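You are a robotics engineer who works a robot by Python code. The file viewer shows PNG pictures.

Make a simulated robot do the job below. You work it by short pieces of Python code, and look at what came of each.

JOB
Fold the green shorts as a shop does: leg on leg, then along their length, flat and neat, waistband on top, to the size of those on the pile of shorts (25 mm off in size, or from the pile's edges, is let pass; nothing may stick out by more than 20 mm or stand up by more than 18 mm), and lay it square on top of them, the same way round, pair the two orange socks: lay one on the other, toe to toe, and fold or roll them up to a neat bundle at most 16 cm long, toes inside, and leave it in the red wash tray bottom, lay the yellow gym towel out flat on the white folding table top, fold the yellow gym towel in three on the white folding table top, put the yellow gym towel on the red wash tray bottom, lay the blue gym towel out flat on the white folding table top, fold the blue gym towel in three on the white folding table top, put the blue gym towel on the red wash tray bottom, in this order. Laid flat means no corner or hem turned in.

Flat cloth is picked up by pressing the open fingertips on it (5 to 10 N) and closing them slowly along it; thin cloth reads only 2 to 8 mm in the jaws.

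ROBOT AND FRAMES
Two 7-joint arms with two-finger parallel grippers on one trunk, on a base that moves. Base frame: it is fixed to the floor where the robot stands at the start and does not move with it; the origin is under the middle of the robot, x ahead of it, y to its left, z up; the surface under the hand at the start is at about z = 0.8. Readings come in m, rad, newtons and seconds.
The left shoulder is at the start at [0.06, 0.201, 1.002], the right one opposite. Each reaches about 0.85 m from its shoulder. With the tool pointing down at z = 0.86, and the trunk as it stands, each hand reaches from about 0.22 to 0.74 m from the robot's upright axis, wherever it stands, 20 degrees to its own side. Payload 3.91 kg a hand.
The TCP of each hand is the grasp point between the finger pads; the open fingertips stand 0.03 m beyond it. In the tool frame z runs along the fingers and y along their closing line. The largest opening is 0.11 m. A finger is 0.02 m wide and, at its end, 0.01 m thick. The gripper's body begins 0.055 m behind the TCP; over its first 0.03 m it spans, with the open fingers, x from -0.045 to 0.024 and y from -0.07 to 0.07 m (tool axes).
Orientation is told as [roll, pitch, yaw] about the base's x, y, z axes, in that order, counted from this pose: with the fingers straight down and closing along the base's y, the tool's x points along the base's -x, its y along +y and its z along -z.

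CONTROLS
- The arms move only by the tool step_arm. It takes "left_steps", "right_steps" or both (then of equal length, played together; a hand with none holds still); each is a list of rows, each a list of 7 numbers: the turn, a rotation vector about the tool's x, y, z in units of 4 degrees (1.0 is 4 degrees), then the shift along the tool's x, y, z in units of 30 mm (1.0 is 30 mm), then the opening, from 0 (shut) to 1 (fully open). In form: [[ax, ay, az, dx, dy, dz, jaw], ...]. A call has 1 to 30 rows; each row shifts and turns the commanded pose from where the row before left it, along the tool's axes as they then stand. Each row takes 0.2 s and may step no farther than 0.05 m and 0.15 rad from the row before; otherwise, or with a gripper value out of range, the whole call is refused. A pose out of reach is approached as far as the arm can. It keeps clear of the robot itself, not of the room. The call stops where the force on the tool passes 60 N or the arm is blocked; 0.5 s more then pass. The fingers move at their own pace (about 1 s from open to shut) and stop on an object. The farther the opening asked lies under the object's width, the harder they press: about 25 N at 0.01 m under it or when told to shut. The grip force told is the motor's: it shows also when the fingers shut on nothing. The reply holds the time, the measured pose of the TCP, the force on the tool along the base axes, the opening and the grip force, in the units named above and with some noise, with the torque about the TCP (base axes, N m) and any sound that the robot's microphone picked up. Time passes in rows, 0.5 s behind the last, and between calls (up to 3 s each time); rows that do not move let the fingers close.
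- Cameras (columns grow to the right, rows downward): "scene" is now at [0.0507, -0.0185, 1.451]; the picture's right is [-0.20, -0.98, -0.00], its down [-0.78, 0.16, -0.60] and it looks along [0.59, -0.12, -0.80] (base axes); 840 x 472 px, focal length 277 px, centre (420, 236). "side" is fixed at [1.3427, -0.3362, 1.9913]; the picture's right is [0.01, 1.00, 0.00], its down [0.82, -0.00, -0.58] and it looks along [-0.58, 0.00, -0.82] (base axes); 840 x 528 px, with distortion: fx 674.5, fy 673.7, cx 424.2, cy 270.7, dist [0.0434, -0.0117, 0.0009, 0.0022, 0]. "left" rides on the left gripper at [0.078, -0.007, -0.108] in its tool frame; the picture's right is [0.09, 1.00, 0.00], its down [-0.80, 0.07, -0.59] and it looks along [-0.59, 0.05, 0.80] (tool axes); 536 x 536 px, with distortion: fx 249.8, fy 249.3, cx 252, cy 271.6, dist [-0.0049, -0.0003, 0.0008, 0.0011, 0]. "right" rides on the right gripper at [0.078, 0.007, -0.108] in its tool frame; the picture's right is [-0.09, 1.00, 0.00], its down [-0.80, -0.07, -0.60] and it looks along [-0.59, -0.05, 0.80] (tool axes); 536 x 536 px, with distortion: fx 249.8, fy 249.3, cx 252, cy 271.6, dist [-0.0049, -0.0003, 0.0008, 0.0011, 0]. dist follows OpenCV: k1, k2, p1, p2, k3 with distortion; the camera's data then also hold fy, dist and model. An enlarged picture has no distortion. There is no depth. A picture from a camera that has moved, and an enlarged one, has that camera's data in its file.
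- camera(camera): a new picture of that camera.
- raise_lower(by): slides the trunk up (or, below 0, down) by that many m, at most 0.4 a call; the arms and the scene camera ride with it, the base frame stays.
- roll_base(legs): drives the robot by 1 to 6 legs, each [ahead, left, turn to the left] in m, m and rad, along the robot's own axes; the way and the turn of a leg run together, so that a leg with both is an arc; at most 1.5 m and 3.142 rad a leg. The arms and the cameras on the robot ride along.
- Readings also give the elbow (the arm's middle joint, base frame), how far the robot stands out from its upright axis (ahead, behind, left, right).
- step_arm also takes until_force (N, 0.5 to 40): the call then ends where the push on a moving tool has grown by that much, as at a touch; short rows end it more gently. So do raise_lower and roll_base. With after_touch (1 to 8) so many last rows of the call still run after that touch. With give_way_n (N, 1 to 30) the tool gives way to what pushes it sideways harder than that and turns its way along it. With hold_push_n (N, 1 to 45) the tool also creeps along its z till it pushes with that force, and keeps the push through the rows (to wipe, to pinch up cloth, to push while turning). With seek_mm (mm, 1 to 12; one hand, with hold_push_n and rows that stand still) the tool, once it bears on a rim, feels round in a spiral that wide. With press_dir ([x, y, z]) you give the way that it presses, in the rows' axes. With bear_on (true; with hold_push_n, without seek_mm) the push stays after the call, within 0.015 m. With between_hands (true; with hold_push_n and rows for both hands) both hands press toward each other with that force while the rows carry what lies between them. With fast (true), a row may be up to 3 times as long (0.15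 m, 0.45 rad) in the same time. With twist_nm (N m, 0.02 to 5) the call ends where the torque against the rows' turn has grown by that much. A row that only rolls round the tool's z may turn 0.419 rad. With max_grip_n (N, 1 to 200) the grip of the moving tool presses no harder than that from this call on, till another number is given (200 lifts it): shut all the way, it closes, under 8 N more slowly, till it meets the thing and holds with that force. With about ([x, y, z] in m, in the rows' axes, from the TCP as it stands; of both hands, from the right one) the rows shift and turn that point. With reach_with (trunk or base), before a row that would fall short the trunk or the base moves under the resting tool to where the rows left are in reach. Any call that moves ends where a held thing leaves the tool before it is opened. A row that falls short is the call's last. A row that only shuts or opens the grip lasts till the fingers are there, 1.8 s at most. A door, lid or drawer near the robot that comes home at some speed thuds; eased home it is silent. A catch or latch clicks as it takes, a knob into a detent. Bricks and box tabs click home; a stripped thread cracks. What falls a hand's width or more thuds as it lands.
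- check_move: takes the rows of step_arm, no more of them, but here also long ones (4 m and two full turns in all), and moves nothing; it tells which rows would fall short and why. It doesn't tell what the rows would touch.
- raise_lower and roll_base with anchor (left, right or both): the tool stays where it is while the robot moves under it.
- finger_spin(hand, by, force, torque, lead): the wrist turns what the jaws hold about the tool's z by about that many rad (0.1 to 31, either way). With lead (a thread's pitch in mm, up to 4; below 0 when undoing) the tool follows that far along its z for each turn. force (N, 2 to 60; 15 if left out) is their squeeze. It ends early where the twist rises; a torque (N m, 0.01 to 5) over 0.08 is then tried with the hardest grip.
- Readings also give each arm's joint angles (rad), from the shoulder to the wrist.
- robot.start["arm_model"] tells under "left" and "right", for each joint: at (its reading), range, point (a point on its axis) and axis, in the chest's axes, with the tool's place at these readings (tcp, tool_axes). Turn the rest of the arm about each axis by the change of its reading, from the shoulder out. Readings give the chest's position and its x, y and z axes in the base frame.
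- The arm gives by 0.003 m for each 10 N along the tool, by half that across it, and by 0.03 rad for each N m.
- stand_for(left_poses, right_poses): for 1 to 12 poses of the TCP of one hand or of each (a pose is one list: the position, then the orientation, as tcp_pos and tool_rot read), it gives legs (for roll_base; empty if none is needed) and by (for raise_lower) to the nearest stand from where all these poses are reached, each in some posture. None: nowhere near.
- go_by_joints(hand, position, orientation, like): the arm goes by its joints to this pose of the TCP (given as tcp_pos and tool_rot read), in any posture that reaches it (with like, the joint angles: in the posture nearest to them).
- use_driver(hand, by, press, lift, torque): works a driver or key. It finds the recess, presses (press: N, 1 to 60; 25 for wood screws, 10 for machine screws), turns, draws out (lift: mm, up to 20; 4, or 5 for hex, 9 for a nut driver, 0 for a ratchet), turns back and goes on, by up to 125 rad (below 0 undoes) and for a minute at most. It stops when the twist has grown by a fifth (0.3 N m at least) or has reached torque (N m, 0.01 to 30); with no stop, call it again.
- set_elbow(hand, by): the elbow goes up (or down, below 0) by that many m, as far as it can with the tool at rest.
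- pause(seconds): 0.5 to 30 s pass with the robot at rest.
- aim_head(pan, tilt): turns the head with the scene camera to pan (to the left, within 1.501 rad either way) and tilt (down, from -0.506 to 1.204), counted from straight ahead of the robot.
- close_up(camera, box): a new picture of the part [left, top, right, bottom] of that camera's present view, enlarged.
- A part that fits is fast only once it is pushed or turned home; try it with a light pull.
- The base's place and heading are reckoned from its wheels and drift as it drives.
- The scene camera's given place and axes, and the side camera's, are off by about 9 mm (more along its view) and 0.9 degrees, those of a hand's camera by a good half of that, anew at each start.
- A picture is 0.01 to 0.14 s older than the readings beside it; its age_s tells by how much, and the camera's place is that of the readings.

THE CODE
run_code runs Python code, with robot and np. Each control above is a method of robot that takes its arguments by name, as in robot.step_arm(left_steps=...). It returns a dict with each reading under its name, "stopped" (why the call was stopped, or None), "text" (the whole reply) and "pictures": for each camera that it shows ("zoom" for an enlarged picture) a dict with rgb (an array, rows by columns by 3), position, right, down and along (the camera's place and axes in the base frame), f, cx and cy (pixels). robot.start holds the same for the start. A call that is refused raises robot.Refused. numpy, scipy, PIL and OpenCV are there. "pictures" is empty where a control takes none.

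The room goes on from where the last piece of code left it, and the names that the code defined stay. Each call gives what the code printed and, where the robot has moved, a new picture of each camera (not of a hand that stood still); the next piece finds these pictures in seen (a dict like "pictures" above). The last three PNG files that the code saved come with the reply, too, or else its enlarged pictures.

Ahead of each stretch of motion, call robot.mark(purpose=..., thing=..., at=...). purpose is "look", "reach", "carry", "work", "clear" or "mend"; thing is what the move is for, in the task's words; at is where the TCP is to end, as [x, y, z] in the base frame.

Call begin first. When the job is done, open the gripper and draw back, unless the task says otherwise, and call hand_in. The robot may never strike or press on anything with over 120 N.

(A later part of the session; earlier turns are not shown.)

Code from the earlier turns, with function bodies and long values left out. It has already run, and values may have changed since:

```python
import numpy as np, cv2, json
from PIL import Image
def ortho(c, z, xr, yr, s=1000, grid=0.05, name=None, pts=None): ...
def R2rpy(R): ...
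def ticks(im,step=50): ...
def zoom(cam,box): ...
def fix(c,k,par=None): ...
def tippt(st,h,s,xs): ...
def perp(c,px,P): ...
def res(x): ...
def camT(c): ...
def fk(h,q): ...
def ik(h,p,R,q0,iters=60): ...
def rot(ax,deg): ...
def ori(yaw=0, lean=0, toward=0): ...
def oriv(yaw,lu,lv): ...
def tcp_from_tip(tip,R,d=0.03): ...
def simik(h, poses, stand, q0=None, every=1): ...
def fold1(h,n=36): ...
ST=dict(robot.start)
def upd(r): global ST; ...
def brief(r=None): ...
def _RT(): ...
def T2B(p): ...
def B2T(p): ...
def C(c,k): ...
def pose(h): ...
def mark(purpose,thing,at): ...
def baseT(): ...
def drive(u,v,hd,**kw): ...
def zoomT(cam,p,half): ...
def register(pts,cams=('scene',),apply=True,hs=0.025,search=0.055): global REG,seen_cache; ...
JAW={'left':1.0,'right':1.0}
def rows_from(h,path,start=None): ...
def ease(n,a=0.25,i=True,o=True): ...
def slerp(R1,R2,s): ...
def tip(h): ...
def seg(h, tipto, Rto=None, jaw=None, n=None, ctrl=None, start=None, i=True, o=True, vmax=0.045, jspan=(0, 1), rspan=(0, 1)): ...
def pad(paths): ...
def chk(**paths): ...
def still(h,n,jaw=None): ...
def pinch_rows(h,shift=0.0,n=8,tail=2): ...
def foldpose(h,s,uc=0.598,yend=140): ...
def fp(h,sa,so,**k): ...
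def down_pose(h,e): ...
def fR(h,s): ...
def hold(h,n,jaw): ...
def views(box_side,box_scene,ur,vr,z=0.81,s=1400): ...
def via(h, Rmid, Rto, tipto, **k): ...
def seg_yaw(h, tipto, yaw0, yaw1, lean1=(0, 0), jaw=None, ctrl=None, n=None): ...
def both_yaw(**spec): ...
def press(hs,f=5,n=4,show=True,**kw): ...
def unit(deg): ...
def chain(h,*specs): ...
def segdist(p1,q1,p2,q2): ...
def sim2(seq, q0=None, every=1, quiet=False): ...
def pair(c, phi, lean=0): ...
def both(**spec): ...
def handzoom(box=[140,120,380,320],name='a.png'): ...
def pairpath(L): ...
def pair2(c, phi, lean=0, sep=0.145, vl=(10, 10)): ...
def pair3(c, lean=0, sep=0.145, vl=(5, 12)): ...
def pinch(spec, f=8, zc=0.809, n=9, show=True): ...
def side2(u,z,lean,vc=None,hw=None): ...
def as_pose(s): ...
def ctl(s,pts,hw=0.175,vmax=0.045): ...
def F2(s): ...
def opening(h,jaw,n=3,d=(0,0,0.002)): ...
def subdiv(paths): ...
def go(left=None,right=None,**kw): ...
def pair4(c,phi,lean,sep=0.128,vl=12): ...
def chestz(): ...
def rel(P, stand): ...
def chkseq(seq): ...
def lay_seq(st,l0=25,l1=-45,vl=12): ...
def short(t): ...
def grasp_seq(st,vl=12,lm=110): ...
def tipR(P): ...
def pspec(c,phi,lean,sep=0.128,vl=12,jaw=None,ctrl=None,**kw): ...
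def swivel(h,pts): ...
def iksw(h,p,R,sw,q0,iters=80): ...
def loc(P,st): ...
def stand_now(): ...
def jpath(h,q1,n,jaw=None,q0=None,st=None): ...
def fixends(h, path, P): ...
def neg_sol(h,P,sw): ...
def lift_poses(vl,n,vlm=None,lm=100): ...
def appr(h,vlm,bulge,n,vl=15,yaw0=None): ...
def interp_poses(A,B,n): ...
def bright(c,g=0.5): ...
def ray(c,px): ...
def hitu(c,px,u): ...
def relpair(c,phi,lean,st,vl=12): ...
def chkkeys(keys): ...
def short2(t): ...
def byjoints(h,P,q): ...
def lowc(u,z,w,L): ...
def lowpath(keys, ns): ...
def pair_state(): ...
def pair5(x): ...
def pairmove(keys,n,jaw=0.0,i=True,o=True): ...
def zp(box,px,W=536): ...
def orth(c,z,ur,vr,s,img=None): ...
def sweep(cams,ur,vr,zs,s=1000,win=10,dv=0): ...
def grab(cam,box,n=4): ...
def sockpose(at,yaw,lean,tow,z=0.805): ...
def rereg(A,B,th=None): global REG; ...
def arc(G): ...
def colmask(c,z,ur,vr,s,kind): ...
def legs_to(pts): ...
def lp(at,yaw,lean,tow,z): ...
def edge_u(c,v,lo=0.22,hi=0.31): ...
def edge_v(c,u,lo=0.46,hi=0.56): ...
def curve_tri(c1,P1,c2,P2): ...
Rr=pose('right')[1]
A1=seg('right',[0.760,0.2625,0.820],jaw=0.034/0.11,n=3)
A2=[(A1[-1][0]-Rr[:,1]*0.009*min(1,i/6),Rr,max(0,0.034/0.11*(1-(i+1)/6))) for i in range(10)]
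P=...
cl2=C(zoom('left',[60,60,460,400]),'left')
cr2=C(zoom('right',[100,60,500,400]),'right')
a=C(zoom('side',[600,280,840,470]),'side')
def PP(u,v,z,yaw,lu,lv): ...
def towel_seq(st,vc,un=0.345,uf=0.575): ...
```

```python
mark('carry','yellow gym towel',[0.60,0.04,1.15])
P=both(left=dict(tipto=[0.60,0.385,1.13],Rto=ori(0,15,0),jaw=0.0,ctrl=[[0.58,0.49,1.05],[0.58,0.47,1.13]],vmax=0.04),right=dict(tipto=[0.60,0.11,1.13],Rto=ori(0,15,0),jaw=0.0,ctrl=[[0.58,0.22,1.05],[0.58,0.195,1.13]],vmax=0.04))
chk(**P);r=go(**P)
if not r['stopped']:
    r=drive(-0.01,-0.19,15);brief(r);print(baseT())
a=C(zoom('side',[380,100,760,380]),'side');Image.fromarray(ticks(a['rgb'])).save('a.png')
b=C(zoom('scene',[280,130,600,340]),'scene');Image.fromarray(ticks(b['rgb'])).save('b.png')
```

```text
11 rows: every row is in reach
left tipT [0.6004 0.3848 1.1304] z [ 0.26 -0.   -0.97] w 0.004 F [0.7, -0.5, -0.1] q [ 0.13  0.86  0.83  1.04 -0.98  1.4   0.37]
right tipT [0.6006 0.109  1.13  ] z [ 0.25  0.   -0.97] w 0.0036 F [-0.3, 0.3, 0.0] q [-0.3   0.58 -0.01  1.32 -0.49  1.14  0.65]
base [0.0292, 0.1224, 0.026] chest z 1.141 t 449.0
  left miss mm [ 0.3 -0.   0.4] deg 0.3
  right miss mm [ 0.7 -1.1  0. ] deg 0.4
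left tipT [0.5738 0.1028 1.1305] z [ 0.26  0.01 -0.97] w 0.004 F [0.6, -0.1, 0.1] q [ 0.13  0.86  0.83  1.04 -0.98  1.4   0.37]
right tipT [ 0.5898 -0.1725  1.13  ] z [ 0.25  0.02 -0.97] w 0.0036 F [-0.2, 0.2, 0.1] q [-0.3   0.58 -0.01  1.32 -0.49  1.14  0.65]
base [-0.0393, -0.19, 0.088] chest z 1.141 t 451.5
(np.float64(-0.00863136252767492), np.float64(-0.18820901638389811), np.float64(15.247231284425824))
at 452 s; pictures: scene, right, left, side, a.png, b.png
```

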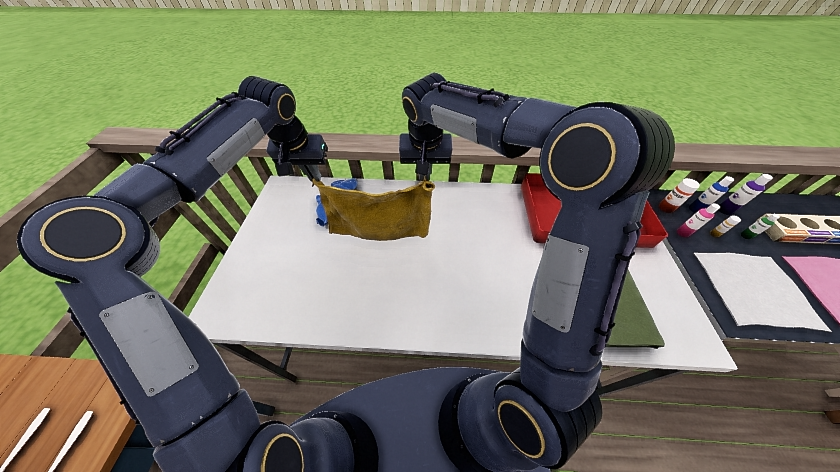

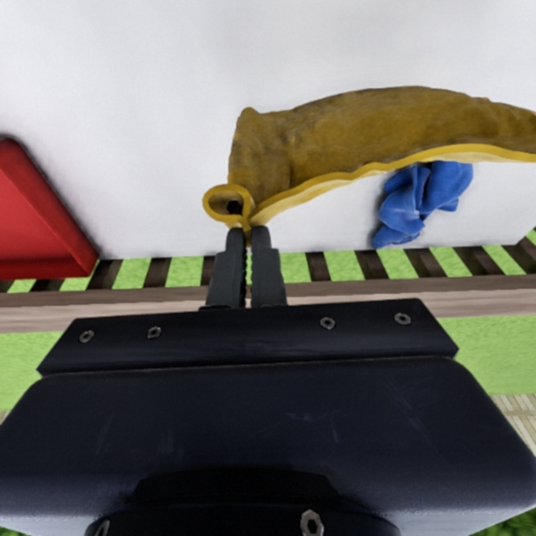

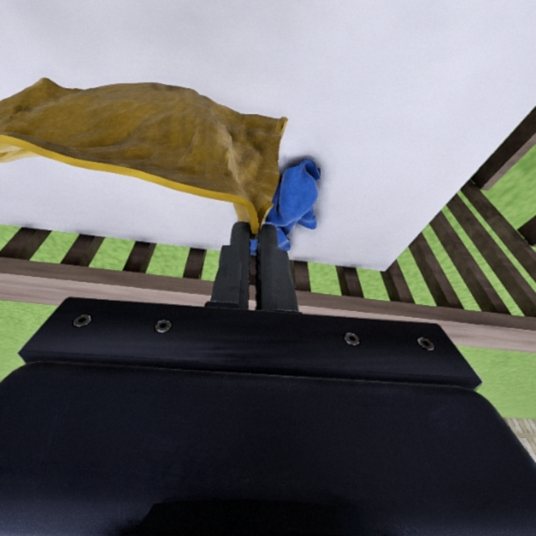

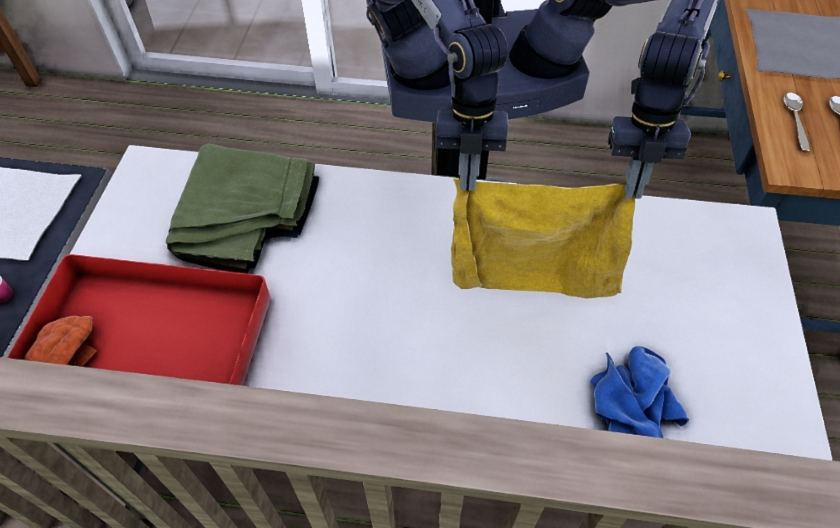

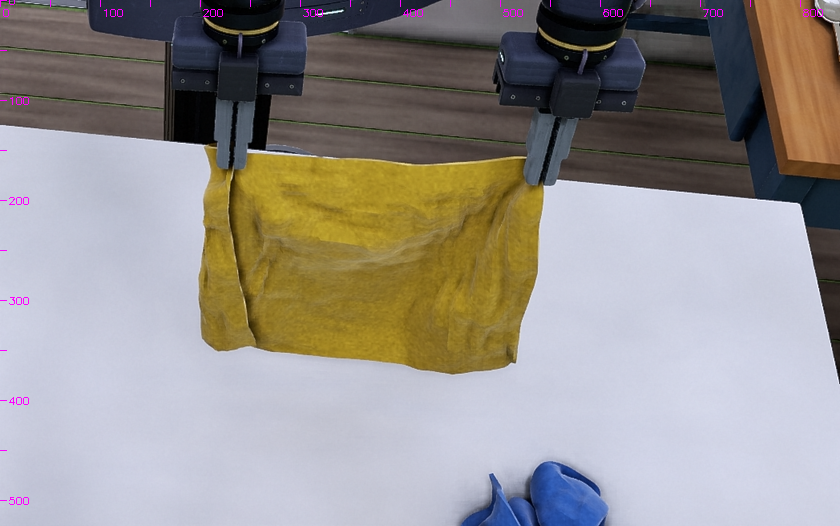

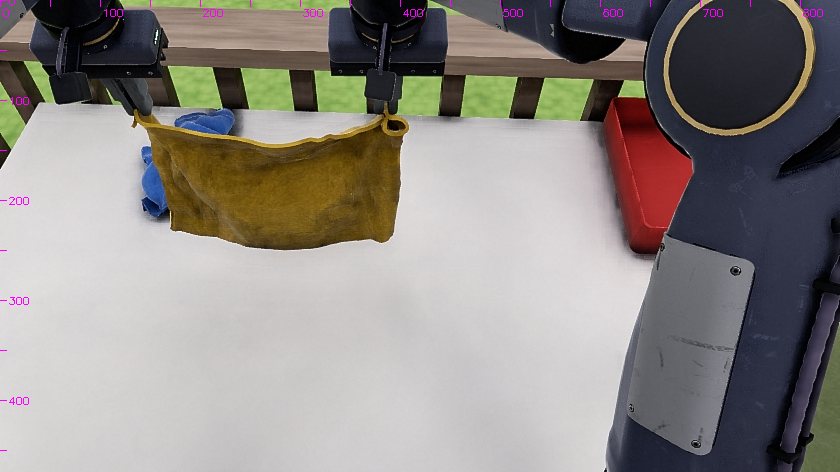

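```python
print(tip('left'),tip('right'),JAW,baseT(),chestz())
```

```text
[0.5738 0.1028 1.1305] [ 0.5898 -0.1725  1.13  ] {'left': 0.0, 'right': 0.0} (np.float64(-0.00863136252767492), np.float64(-0.18820901638389811), np.float64(15.247231284425824)) 1.141
at 452 s; pictures: none, as the robot has not moved
```

```python
cs=grab('scene',[0,0,840,472],2); cd=grab('side',[200,100,700,414],2)
Image.fromarray(cs['rgb']).save('a.png');Image.fromarray(cd['rgb']).save('b.png')
print(cs['rgb'].shape,cd['rgb'].shape)
for v in(-0.45,-0.35,0.2,0.35):print(v,edge_u(cs,v))
for u in(0.35,0.5,0.6):print(u,edge_v(cs,u))
```

```text
(472, 840, 3) (526, 840, 3)
-0.45 (np.float64(0.29475), np.float64(197.96666666666664))
-0.35 (np.float64(0.26175), np.float64(205.0125))
0.2 (np.float64(0.26075), np.float64(214.84166666666667))
0.35 (np.float64(0.26125), np.float64(219.89166666666668))
0.35 (np.float64(0.51775), np.float64(218.11666666666667))
0.5 (np.float64(0.5182500000000001), np.float64(219.92083333333335))
0.6 (np.float64(0.5182500000000001), np.float64(222.60416666666669))
at 453 s; pictures: a.png, b.png
```

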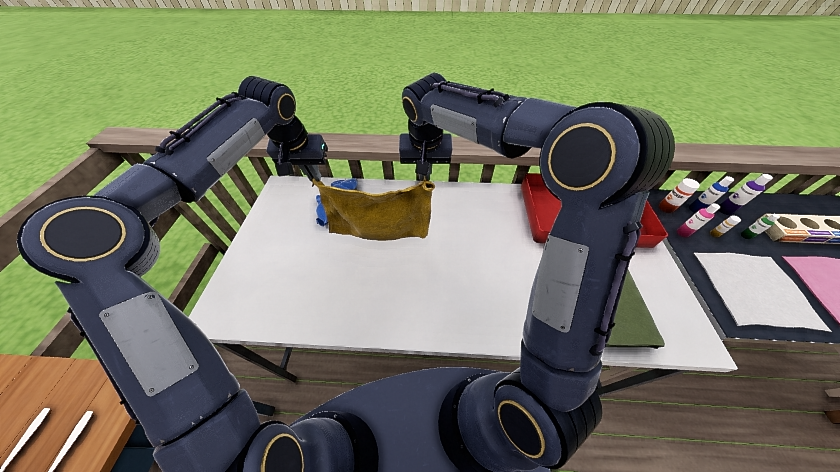

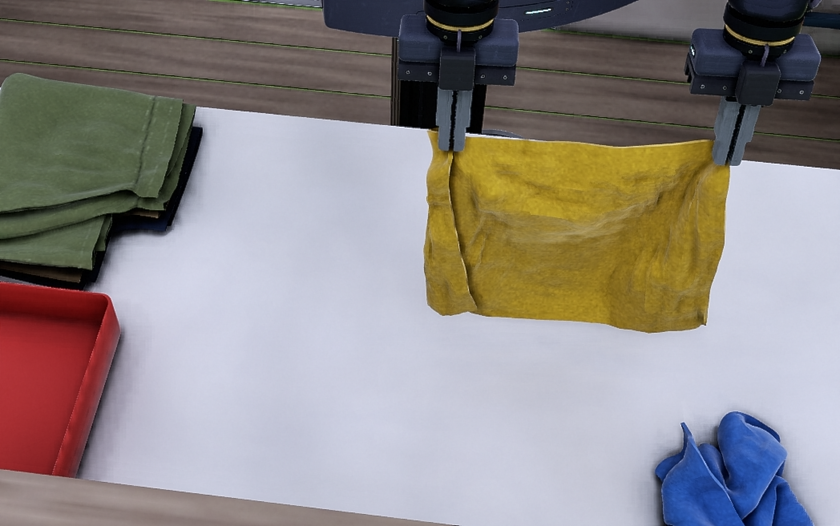

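```python
f=rereg([[0.261,-0.35],[0.261,0.35],[0.5,0.510]],[[0.2617,-0.342],[0.261,0.358],[0.5,0.518]],th=0)
cs=grab('scene',[280,140,480,260],3); cd=grab('side',[420,150,680,320],3)
Image.fromarray(ticks(bright(cs,0.7))).save('a.png');Image.fromarray(ticks(cd['rgb'])).save('b.png')
print(tip('left'),tip('right'))
```

```text
dth 0.0 shift [0.0002 0.008 ] base [-0.009 -0.196 15.247]
[0.5735 0.0948 1.1305] [ 0.5896 -0.1805  1.13  ]
at 453 s; pictures: a.png, b.png
```

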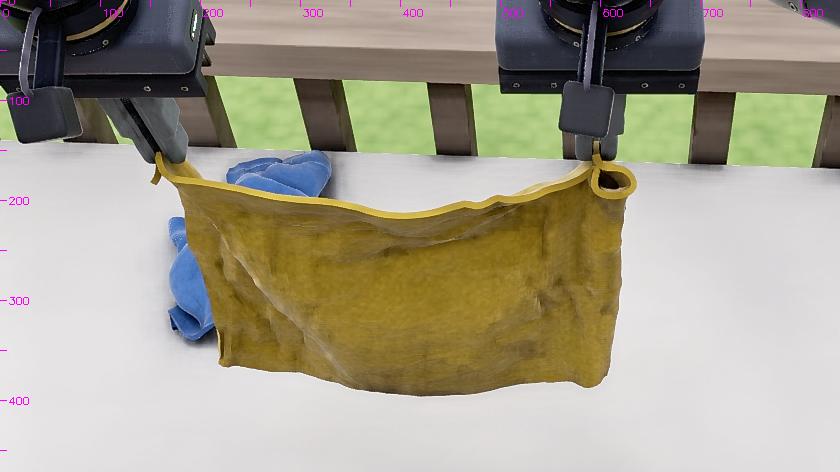

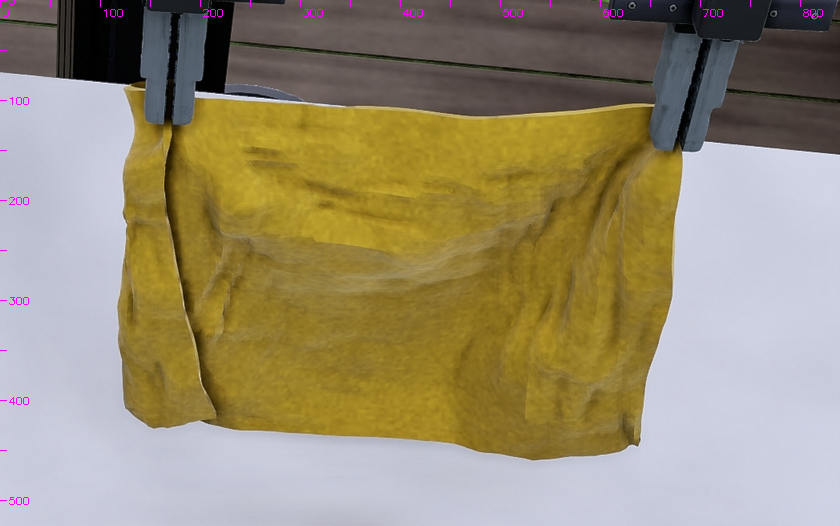

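```python
def laypath(h,v0,v1,uL=0.675,zL=1.085,uE=0.345,zE=0.812,yaw=0,start=None):
    R1=ori(yaw,25,0);R2=ori(yaw,10,0)
    a=seg(h,[uL,v0,zL+0.01],R1,n=6,ctrl=None,start=start)
    pts=[]
    # straight 45 deg line, then drag
    P0=np.array([uL,v0,zL+0.01]);P1=np.array([uL-0.262,v1,0.828]);P2=np.array([uE,v1,zE])
    L1=np.linalg.norm(P1-P0);L2=np.linalg.norm(P2-P1)
    n=19
    for s in ease(n,a=0.12):
        d=s*(L1+L2)
        p=P0+(P1-P0)*d/L1 if d<L1 else P1+(P2-P1)*(d-L1)/L2
        Q=slerp(R1,R2,s);pts.append((tcp_from_tip(p,Q),Q,0.0))
    return a+pts
pl=laypath('left',0.04,0.04);pr=laypath('right',-0.238,-0.238)
chk(left=pl,right=pr)
```

```text
25 rows: every row is in reach
at 453 s; pictures: scene, side
```

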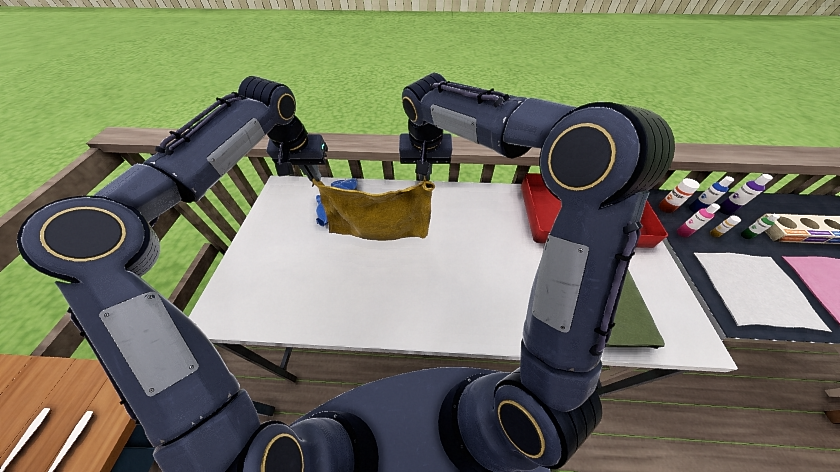

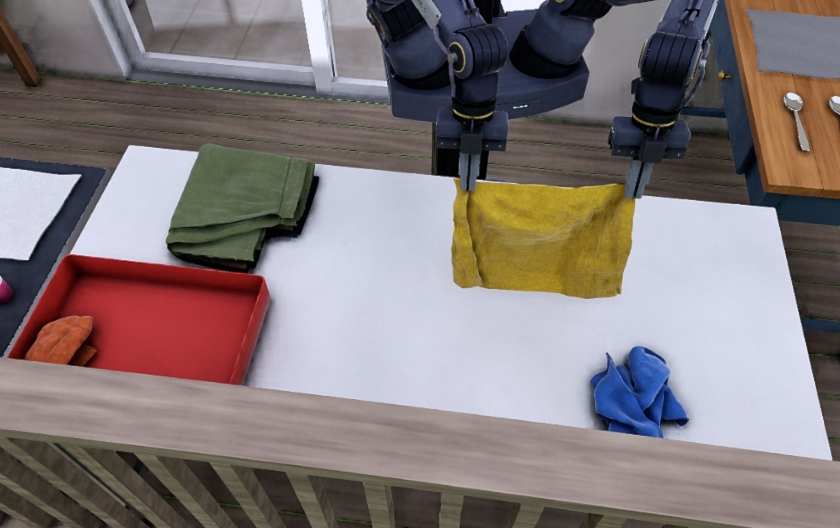

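```python
mark('work','lay the yellow gym towel out flat',[0.345,-0.1,0.842])
r=go(left=pl,right=pr)
cs=grab('scene',[260,190,520,370],3); cd=grab('side',[400,150,680,340],3)
ortho(cs,0.803,(0.27,0.75),(-0.42,0.2),1400,name='a.png');ortho(cd,0.803,(0.27,0.75),(-0.42,0.2),1400,name='b.png')
```

```text
left tipT [0.3439 0.0403 0.8123] z [ 0.17 -0.   -0.99] w 0.004 F [0.8, -0.2, 0.0] q [ 0.3   1.    0.42  2.11 -1.78  0.65  1.36]
right tipT [ 0.3452 -0.2379  0.814 ] z [ 0.18  0.   -0.98] w 0.0036 F [1.2, 0.4, 5.7] q [-0.81  1.16 -0.66  2.32 -0.68 -0.27  1.4 ]
base [-0.0393, -0.1901, 0.088] chest z 1.141 t 458.9
  left miss mm [-1.1  0.4  0.4] deg 0.2
  right miss mm [0.1 0.1 2. ] deg 0.1
at 459 s; pictures: scene, right, left, side, a.png, b.png
```

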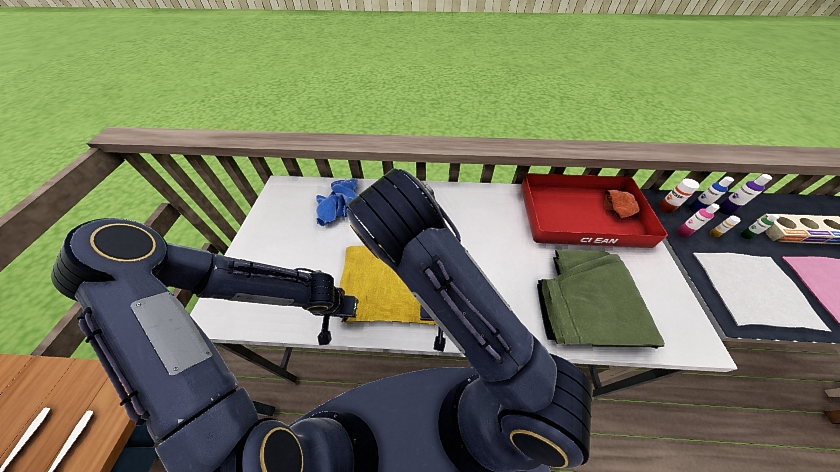

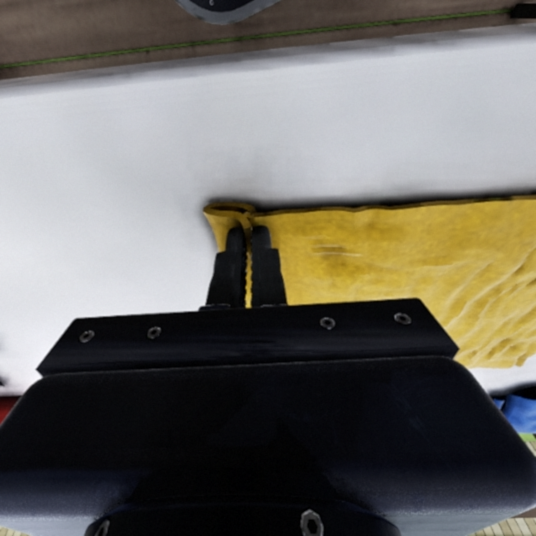

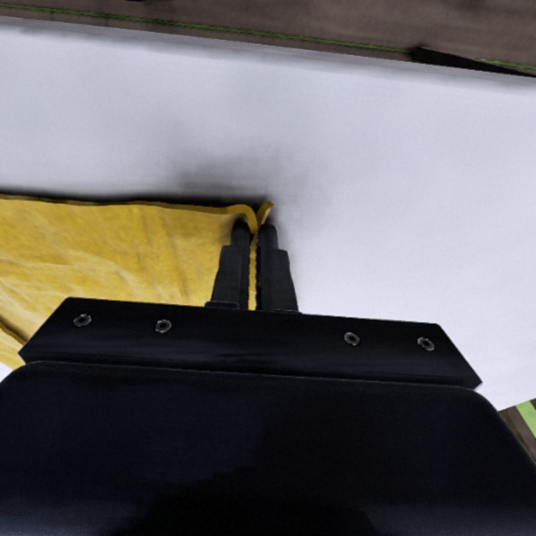

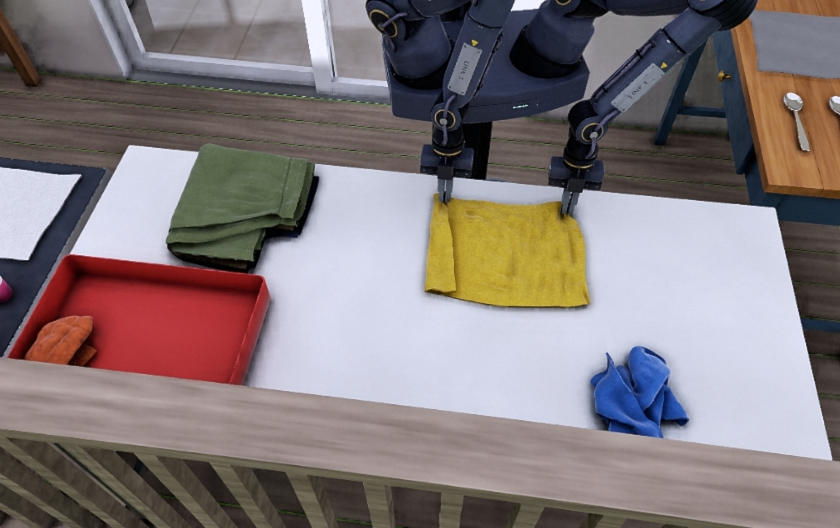

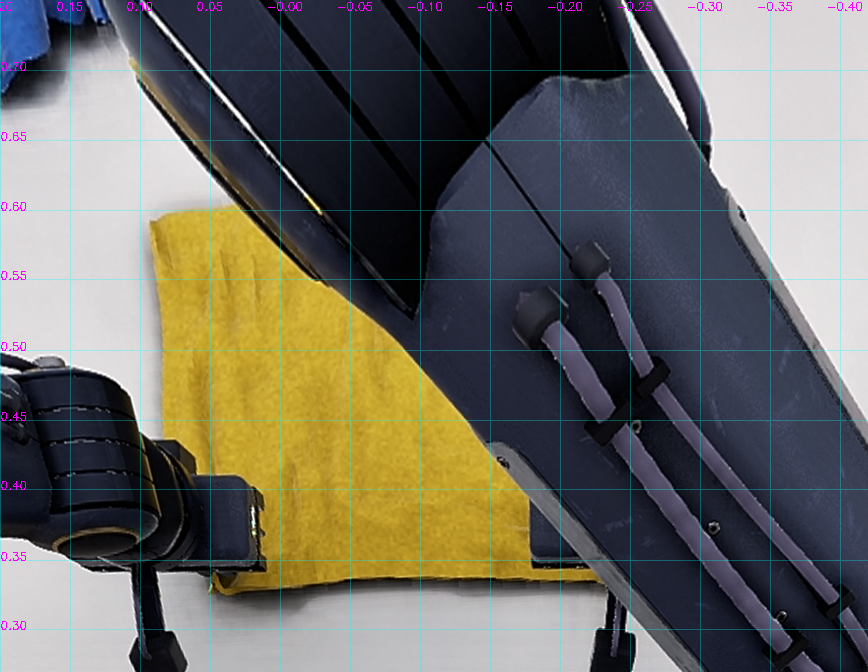

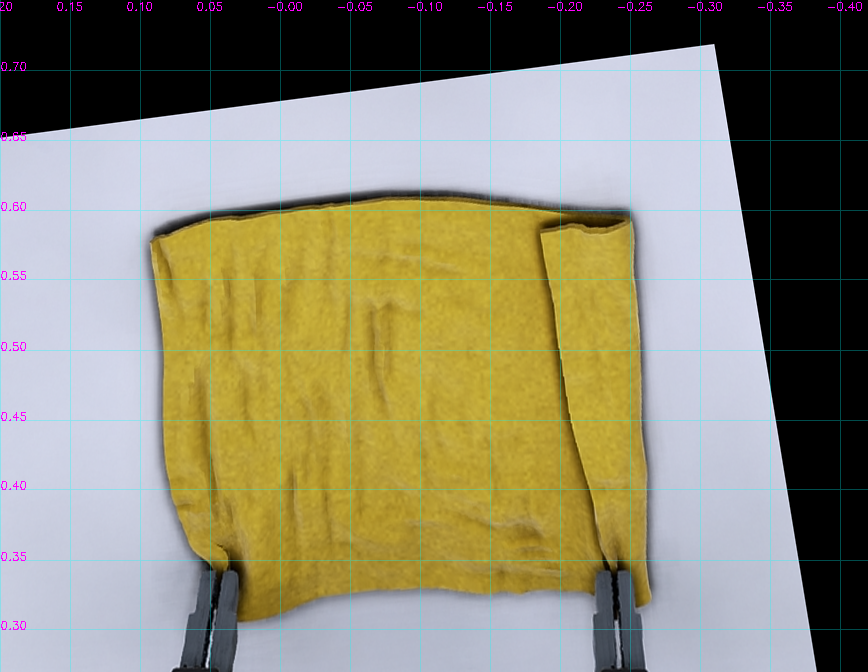

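```python
c1=grab('right',[180,170,320,310],3);c2=grab('left',[180,170,320,310],3);c3=grab('side',[410,170,530,310],3)
Image.fromarray(bright(c1,0.6)).save('a.png');Image.fromarray(bright(c2,0.6)).save('b.png');Image.fromarray(c3['rgb']).save('c.png')
```

```text
at 459 s; pictures: a.png, b.png, c.png
```

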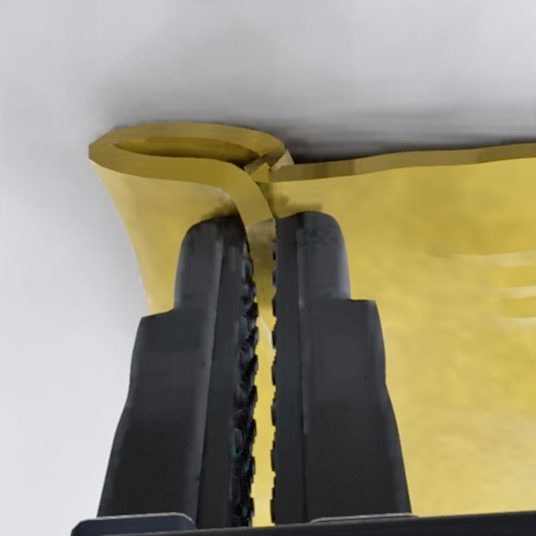

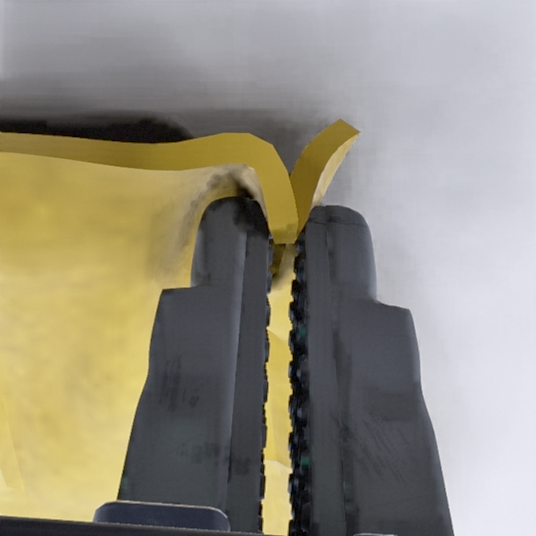

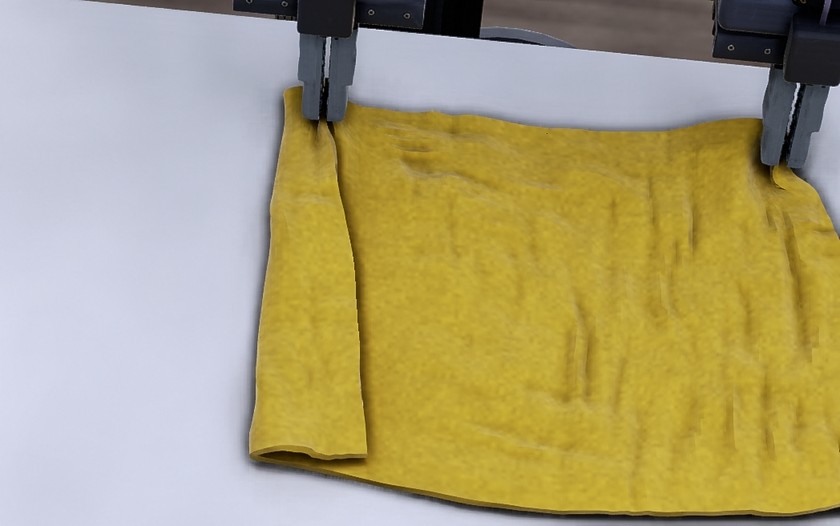

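```python
mark('work','roll out the turned-in side of the yellow gym towel',[0.36,-0.325,0.84])
p,R=pose('right')
a=[(p,R,0.11),(p,R,0.11)]
b=seg('right',[0.365,-0.325,0.8105],ori(0,5,0),jaw=0.11,start=(p,R,0.11),ctrl=[[0.348,-0.26,0.811]],vmax=0.02)
r=go(right=a+b)
c3=grab('side',[380,170,620,320],3)
Image.fromarray(c3['rgb']).save('c.png')
```

```text
left tipT [0.3441 0.0398 0.8126] z [ 0.17 -0.   -0.99] w 0.004 F [0.4, -0.6, 0.2] q [ 0.3   1.    0.42  2.11 -1.78  0.65  1.36]
right tipT [ 0.3648 -0.3247  0.8083] z [ 0.09  0.   -1.  ] w 0.0104 F [0.2, 0.8, 1.8] q [-0.43  1.03 -0.7   2.31 -0.99 -0.26  1.27]
base [-0.0393, -0.1901, 0.088] chest z 1.1405 t 467.6
  right miss mm [-0.2  0.2 -2.2] deg 0.4
at 468 s; pictures: scene, right, side, c.png
```

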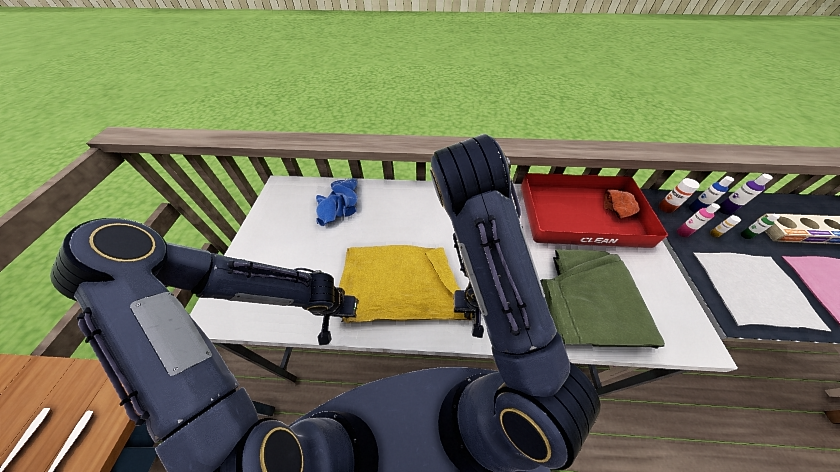

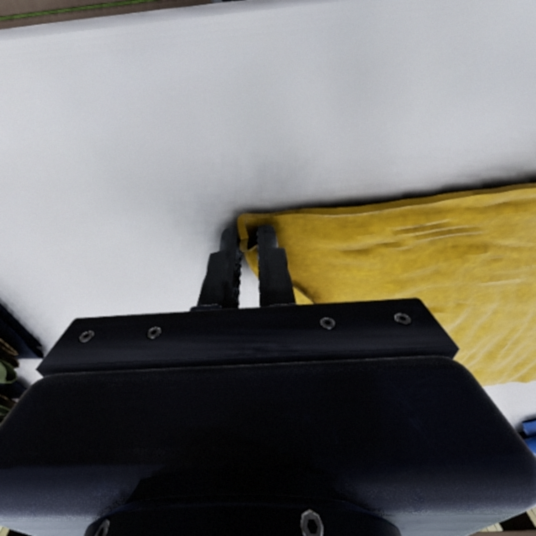

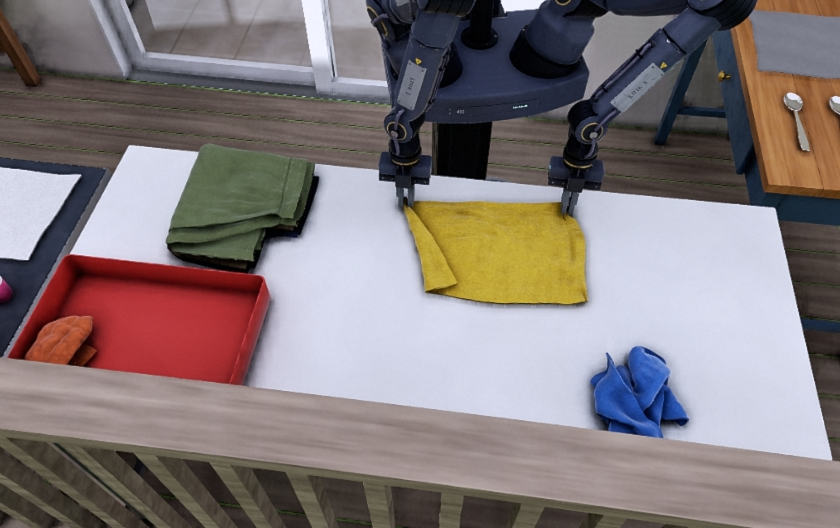

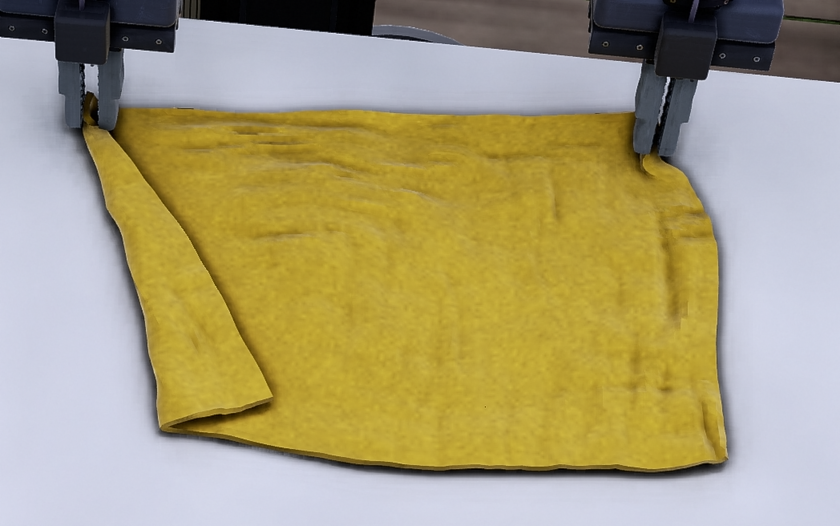

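```python
cs=grab('scene',[320,225,490,335],3)
ortho(cs,0.809,(0.29,0.66),(-0.38,0.14),1600,name='a.png');ortho(c3,0.809,(0.29,0.66),(-0.38,0.14),1600,name='b.png')
c1=grab('right',[180,170,320,310],3);Image.fromarray(bright(c1,0.6)).save('c.png')
```

```text
at 468 s; pictures: a.png, b.png, c.png
```

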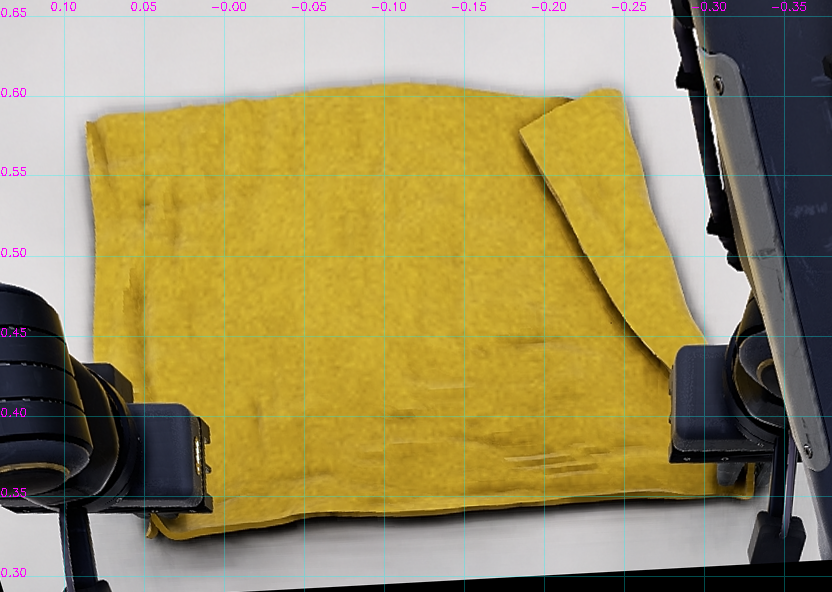

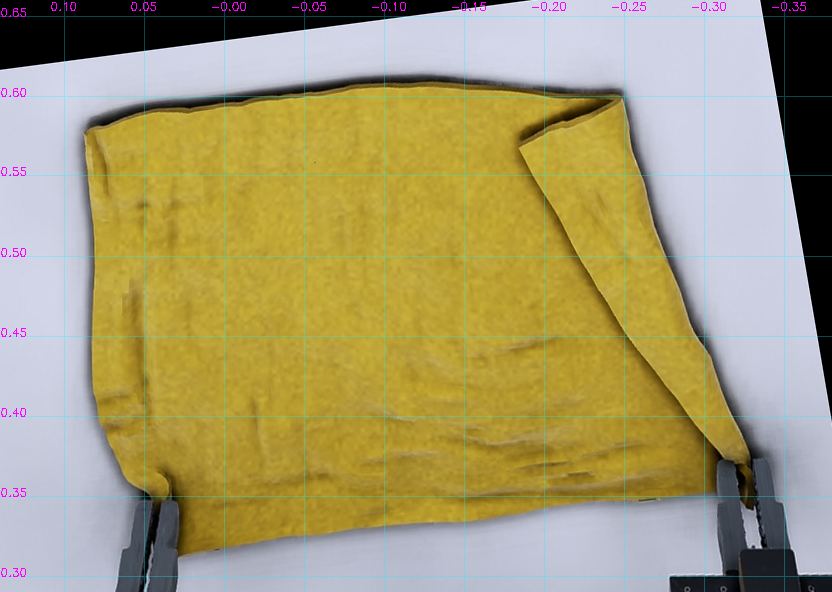

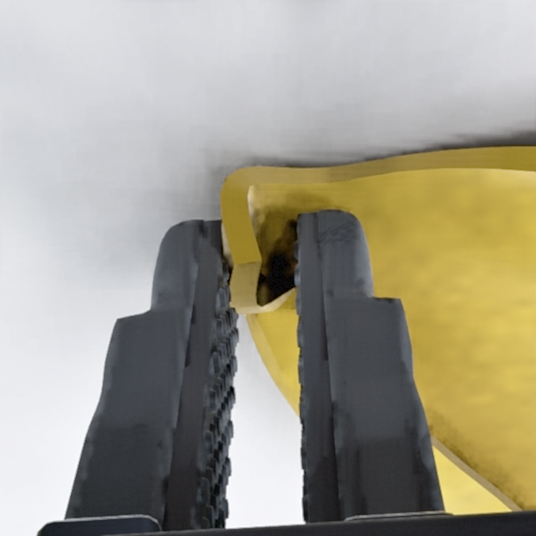

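```python
mark('work','roll out the turned-in corner of the yellow gym towel',[0.585,-0.355,0.84])
def chain(h,specs,start=None):
    out=[];st=start
    for s in specs:
        q=seg(h,start=st,**s);out+=q;st=q[-1]
    return out
R1=ori(14,0,0)
pr=chain('right',[dict(tipto=[0.366,-0.362,0.812],Rto=ori(0,3,0),jaw=0.16,vmax=0.02,o=False,ctrl=[[0.365,-0.345,0.8105]]),
  dict(tipto=[0.545,-0.170,0.808],Rto=R1,jaw=0.05,ctrl=[[0.37,-0.385,0.87],[0.53,-0.13,0.90],[0.543,-0.165,0.84]],i=False,vmax=0.04),
  dict(tipto=[0.583,-0.355,0.8095],Rto=R1,ctrl=[[0.56,-0.24,0.808]],vmax=0.018)])
p,R=pose('left')
rel_=[(p,R,0.11),(p,R,0.13)]
rel_+=chain('left',[dict(tipto=[0.347,0.105,0.8105],Rto=ori(0,3,0),jaw=0.2,vmax=0.018,ctrl=[[0.345,0.055,0.810]],o=False),dict(tipto=[0.35,0.13,0.86],Rto=ori(0,0,0),jaw=0.3,ctrl=[[0.348,0.125,0.815]],i=False,vmax=0.03)],start=rel_[-1])
print(len(pr),len(rel_))
pl=[(p,R,0.0)]*(len(pr)-len(rel_)+4)+rel_
chk(left=pl,right=pr)
r=go(left=pl,right=pr)
c3=grab('side',[380,170,640,333],3)
Image.fromarray(c3['rgb']).save('c.png')
```

```text
33 11
37 rows: every row is in reach
left tipT [0.3504 0.1298 0.8589] z [ 0. -0. -1.] w 0.0328 F [0.2, -0.4, 0.2] q [ 0.49  0.85  0.53  1.92 -1.17  0.81  0.6 ]
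right tipT [ 0.583  -0.3552  0.809 ] z [-0.   -0.01 -1.  ] w 0.0058 F [0.1, -0.1, 0.4] q [ 0.42  1.01  0.22  1.44 -0.8   0.77  0.32]
base [-0.0393, -0.1901, 0.088] chest z 1.1401 t 476.9
  left miss mm [ 0.3 -0.1 -1.1] deg 0.2
  right miss mm [ 0.  -0.1 -0.5] deg 0.4
at 477 s; pictures: scene, right, left, side, c.png
```

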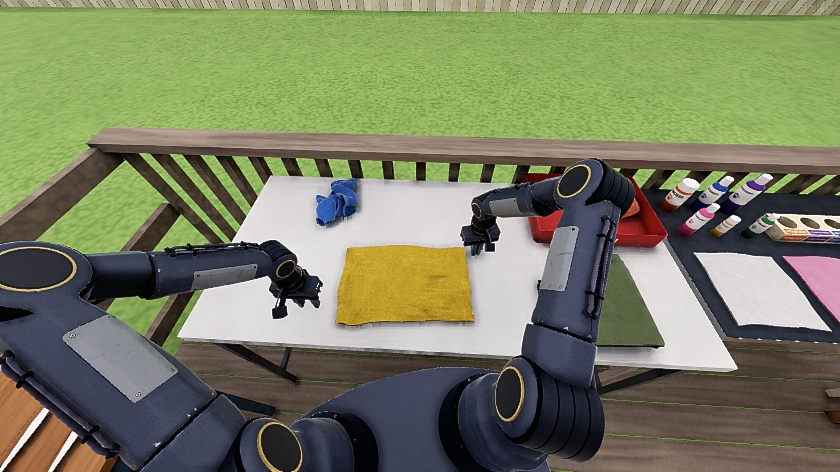

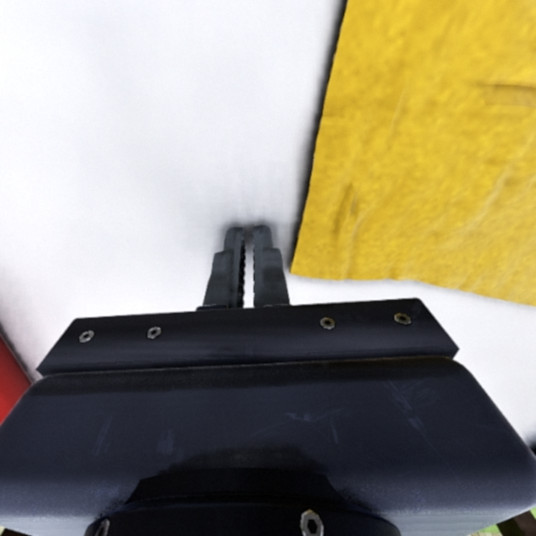

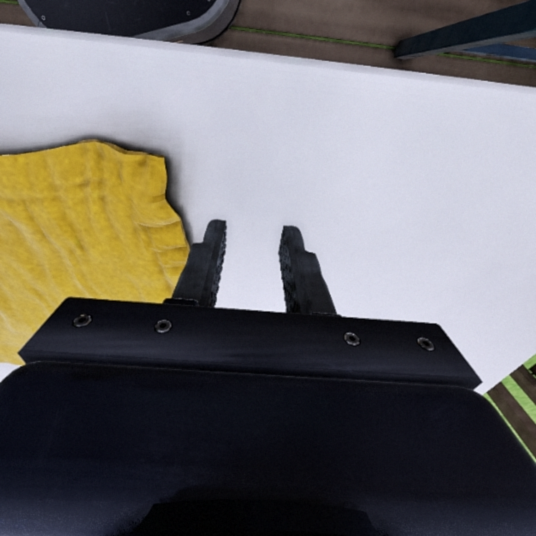

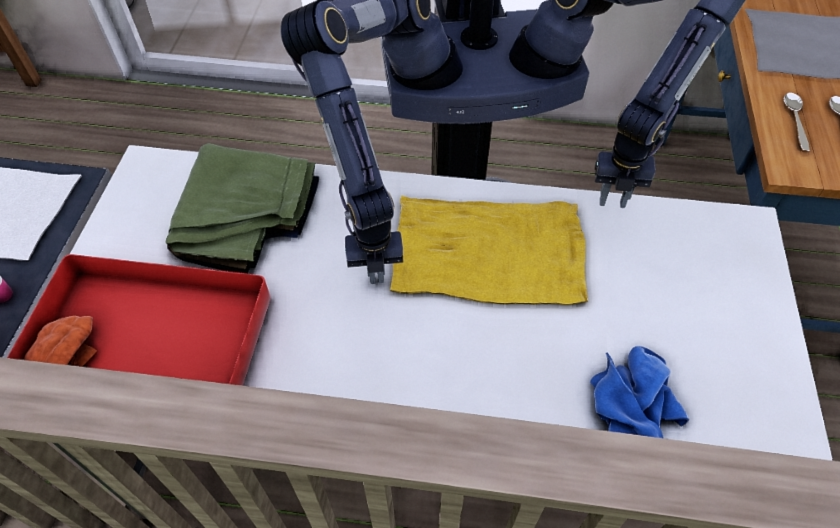

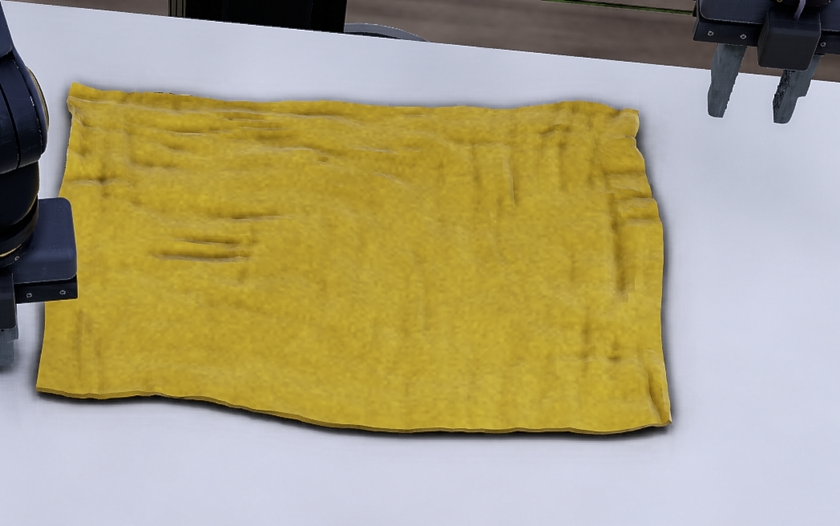

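```python
cs=grab('scene',[320,230,490,335],3)
ortho(cs,0.805,(0.29,0.66),(-0.38,0.14),1600,name='a.png')
ca=grab('side',[560,270,610,315],4);cb=grab('scene',[335,235,375,265],4)
Image.fromarray(ca['rgb']).save('b.png');Image.fromarray(cb['rgb']).save('c.png')
m,U,V=colmask(cs,0.805,(0.29,0.66),(-0.38,0.14),1000,'yellow')
print('area',m.sum()/1e6)
for u in np.arange(0.35,0.6,0.04):
    i=np.argmin(abs(U-u));j=np.where(m[i])[0]
    if len(j):print('u %.2f v %.3f %.3f len %.3f'%(u,V[j[0]],V[j[-1]],V[j[0]]-V[j[-1]]))
for v in np.arange(-0.31,0.08,0.04):
    j=np.argmin(abs(V-v));i=np.where(m[:,j])[0]
    if len(i):print('v %.2f u %.3f %.3f w %.3f'%(v,U[i[-1]],U[i[0]],U[i[0]]-U[i[-1]]))
```

```text
area 0.110679
u 0.35 v 0.065 -0.338 len 0.403
u 0.39 v 0.075 -0.332 len 0.407
u 0.43 v 0.084 -0.331 len 0.415
u 0.47 v 0.083 -0.332 len 0.415
u 0.51 v 0.082 -0.329 len 0.411
u 0.55 v 0.085 -0.327 len 0.411
u 0.59 v 0.077 -0.324 len 0.400
v -0.31 u 0.348 0.611 w 0.263
v -0.27 u 0.347 0.608 w 0.261
v -0.23 u 0.345 0.601 w 0.256
v -0.19 u 0.341 0.605 w 0.264
v -0.15 u 0.338 0.609 w 0.271
v -0.11 u 0.337 0.611 w 0.274
v -0.07 u 0.335 0.608 w 0.273
v -0.03 u 0.328 0.602 w 0.274
v 0.01 u 0.317 0.597 w 0.280
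v 0.05 u 0.322 0.592 w 0.270
at 477 s; pictures: a.png, b.png, c.png
```

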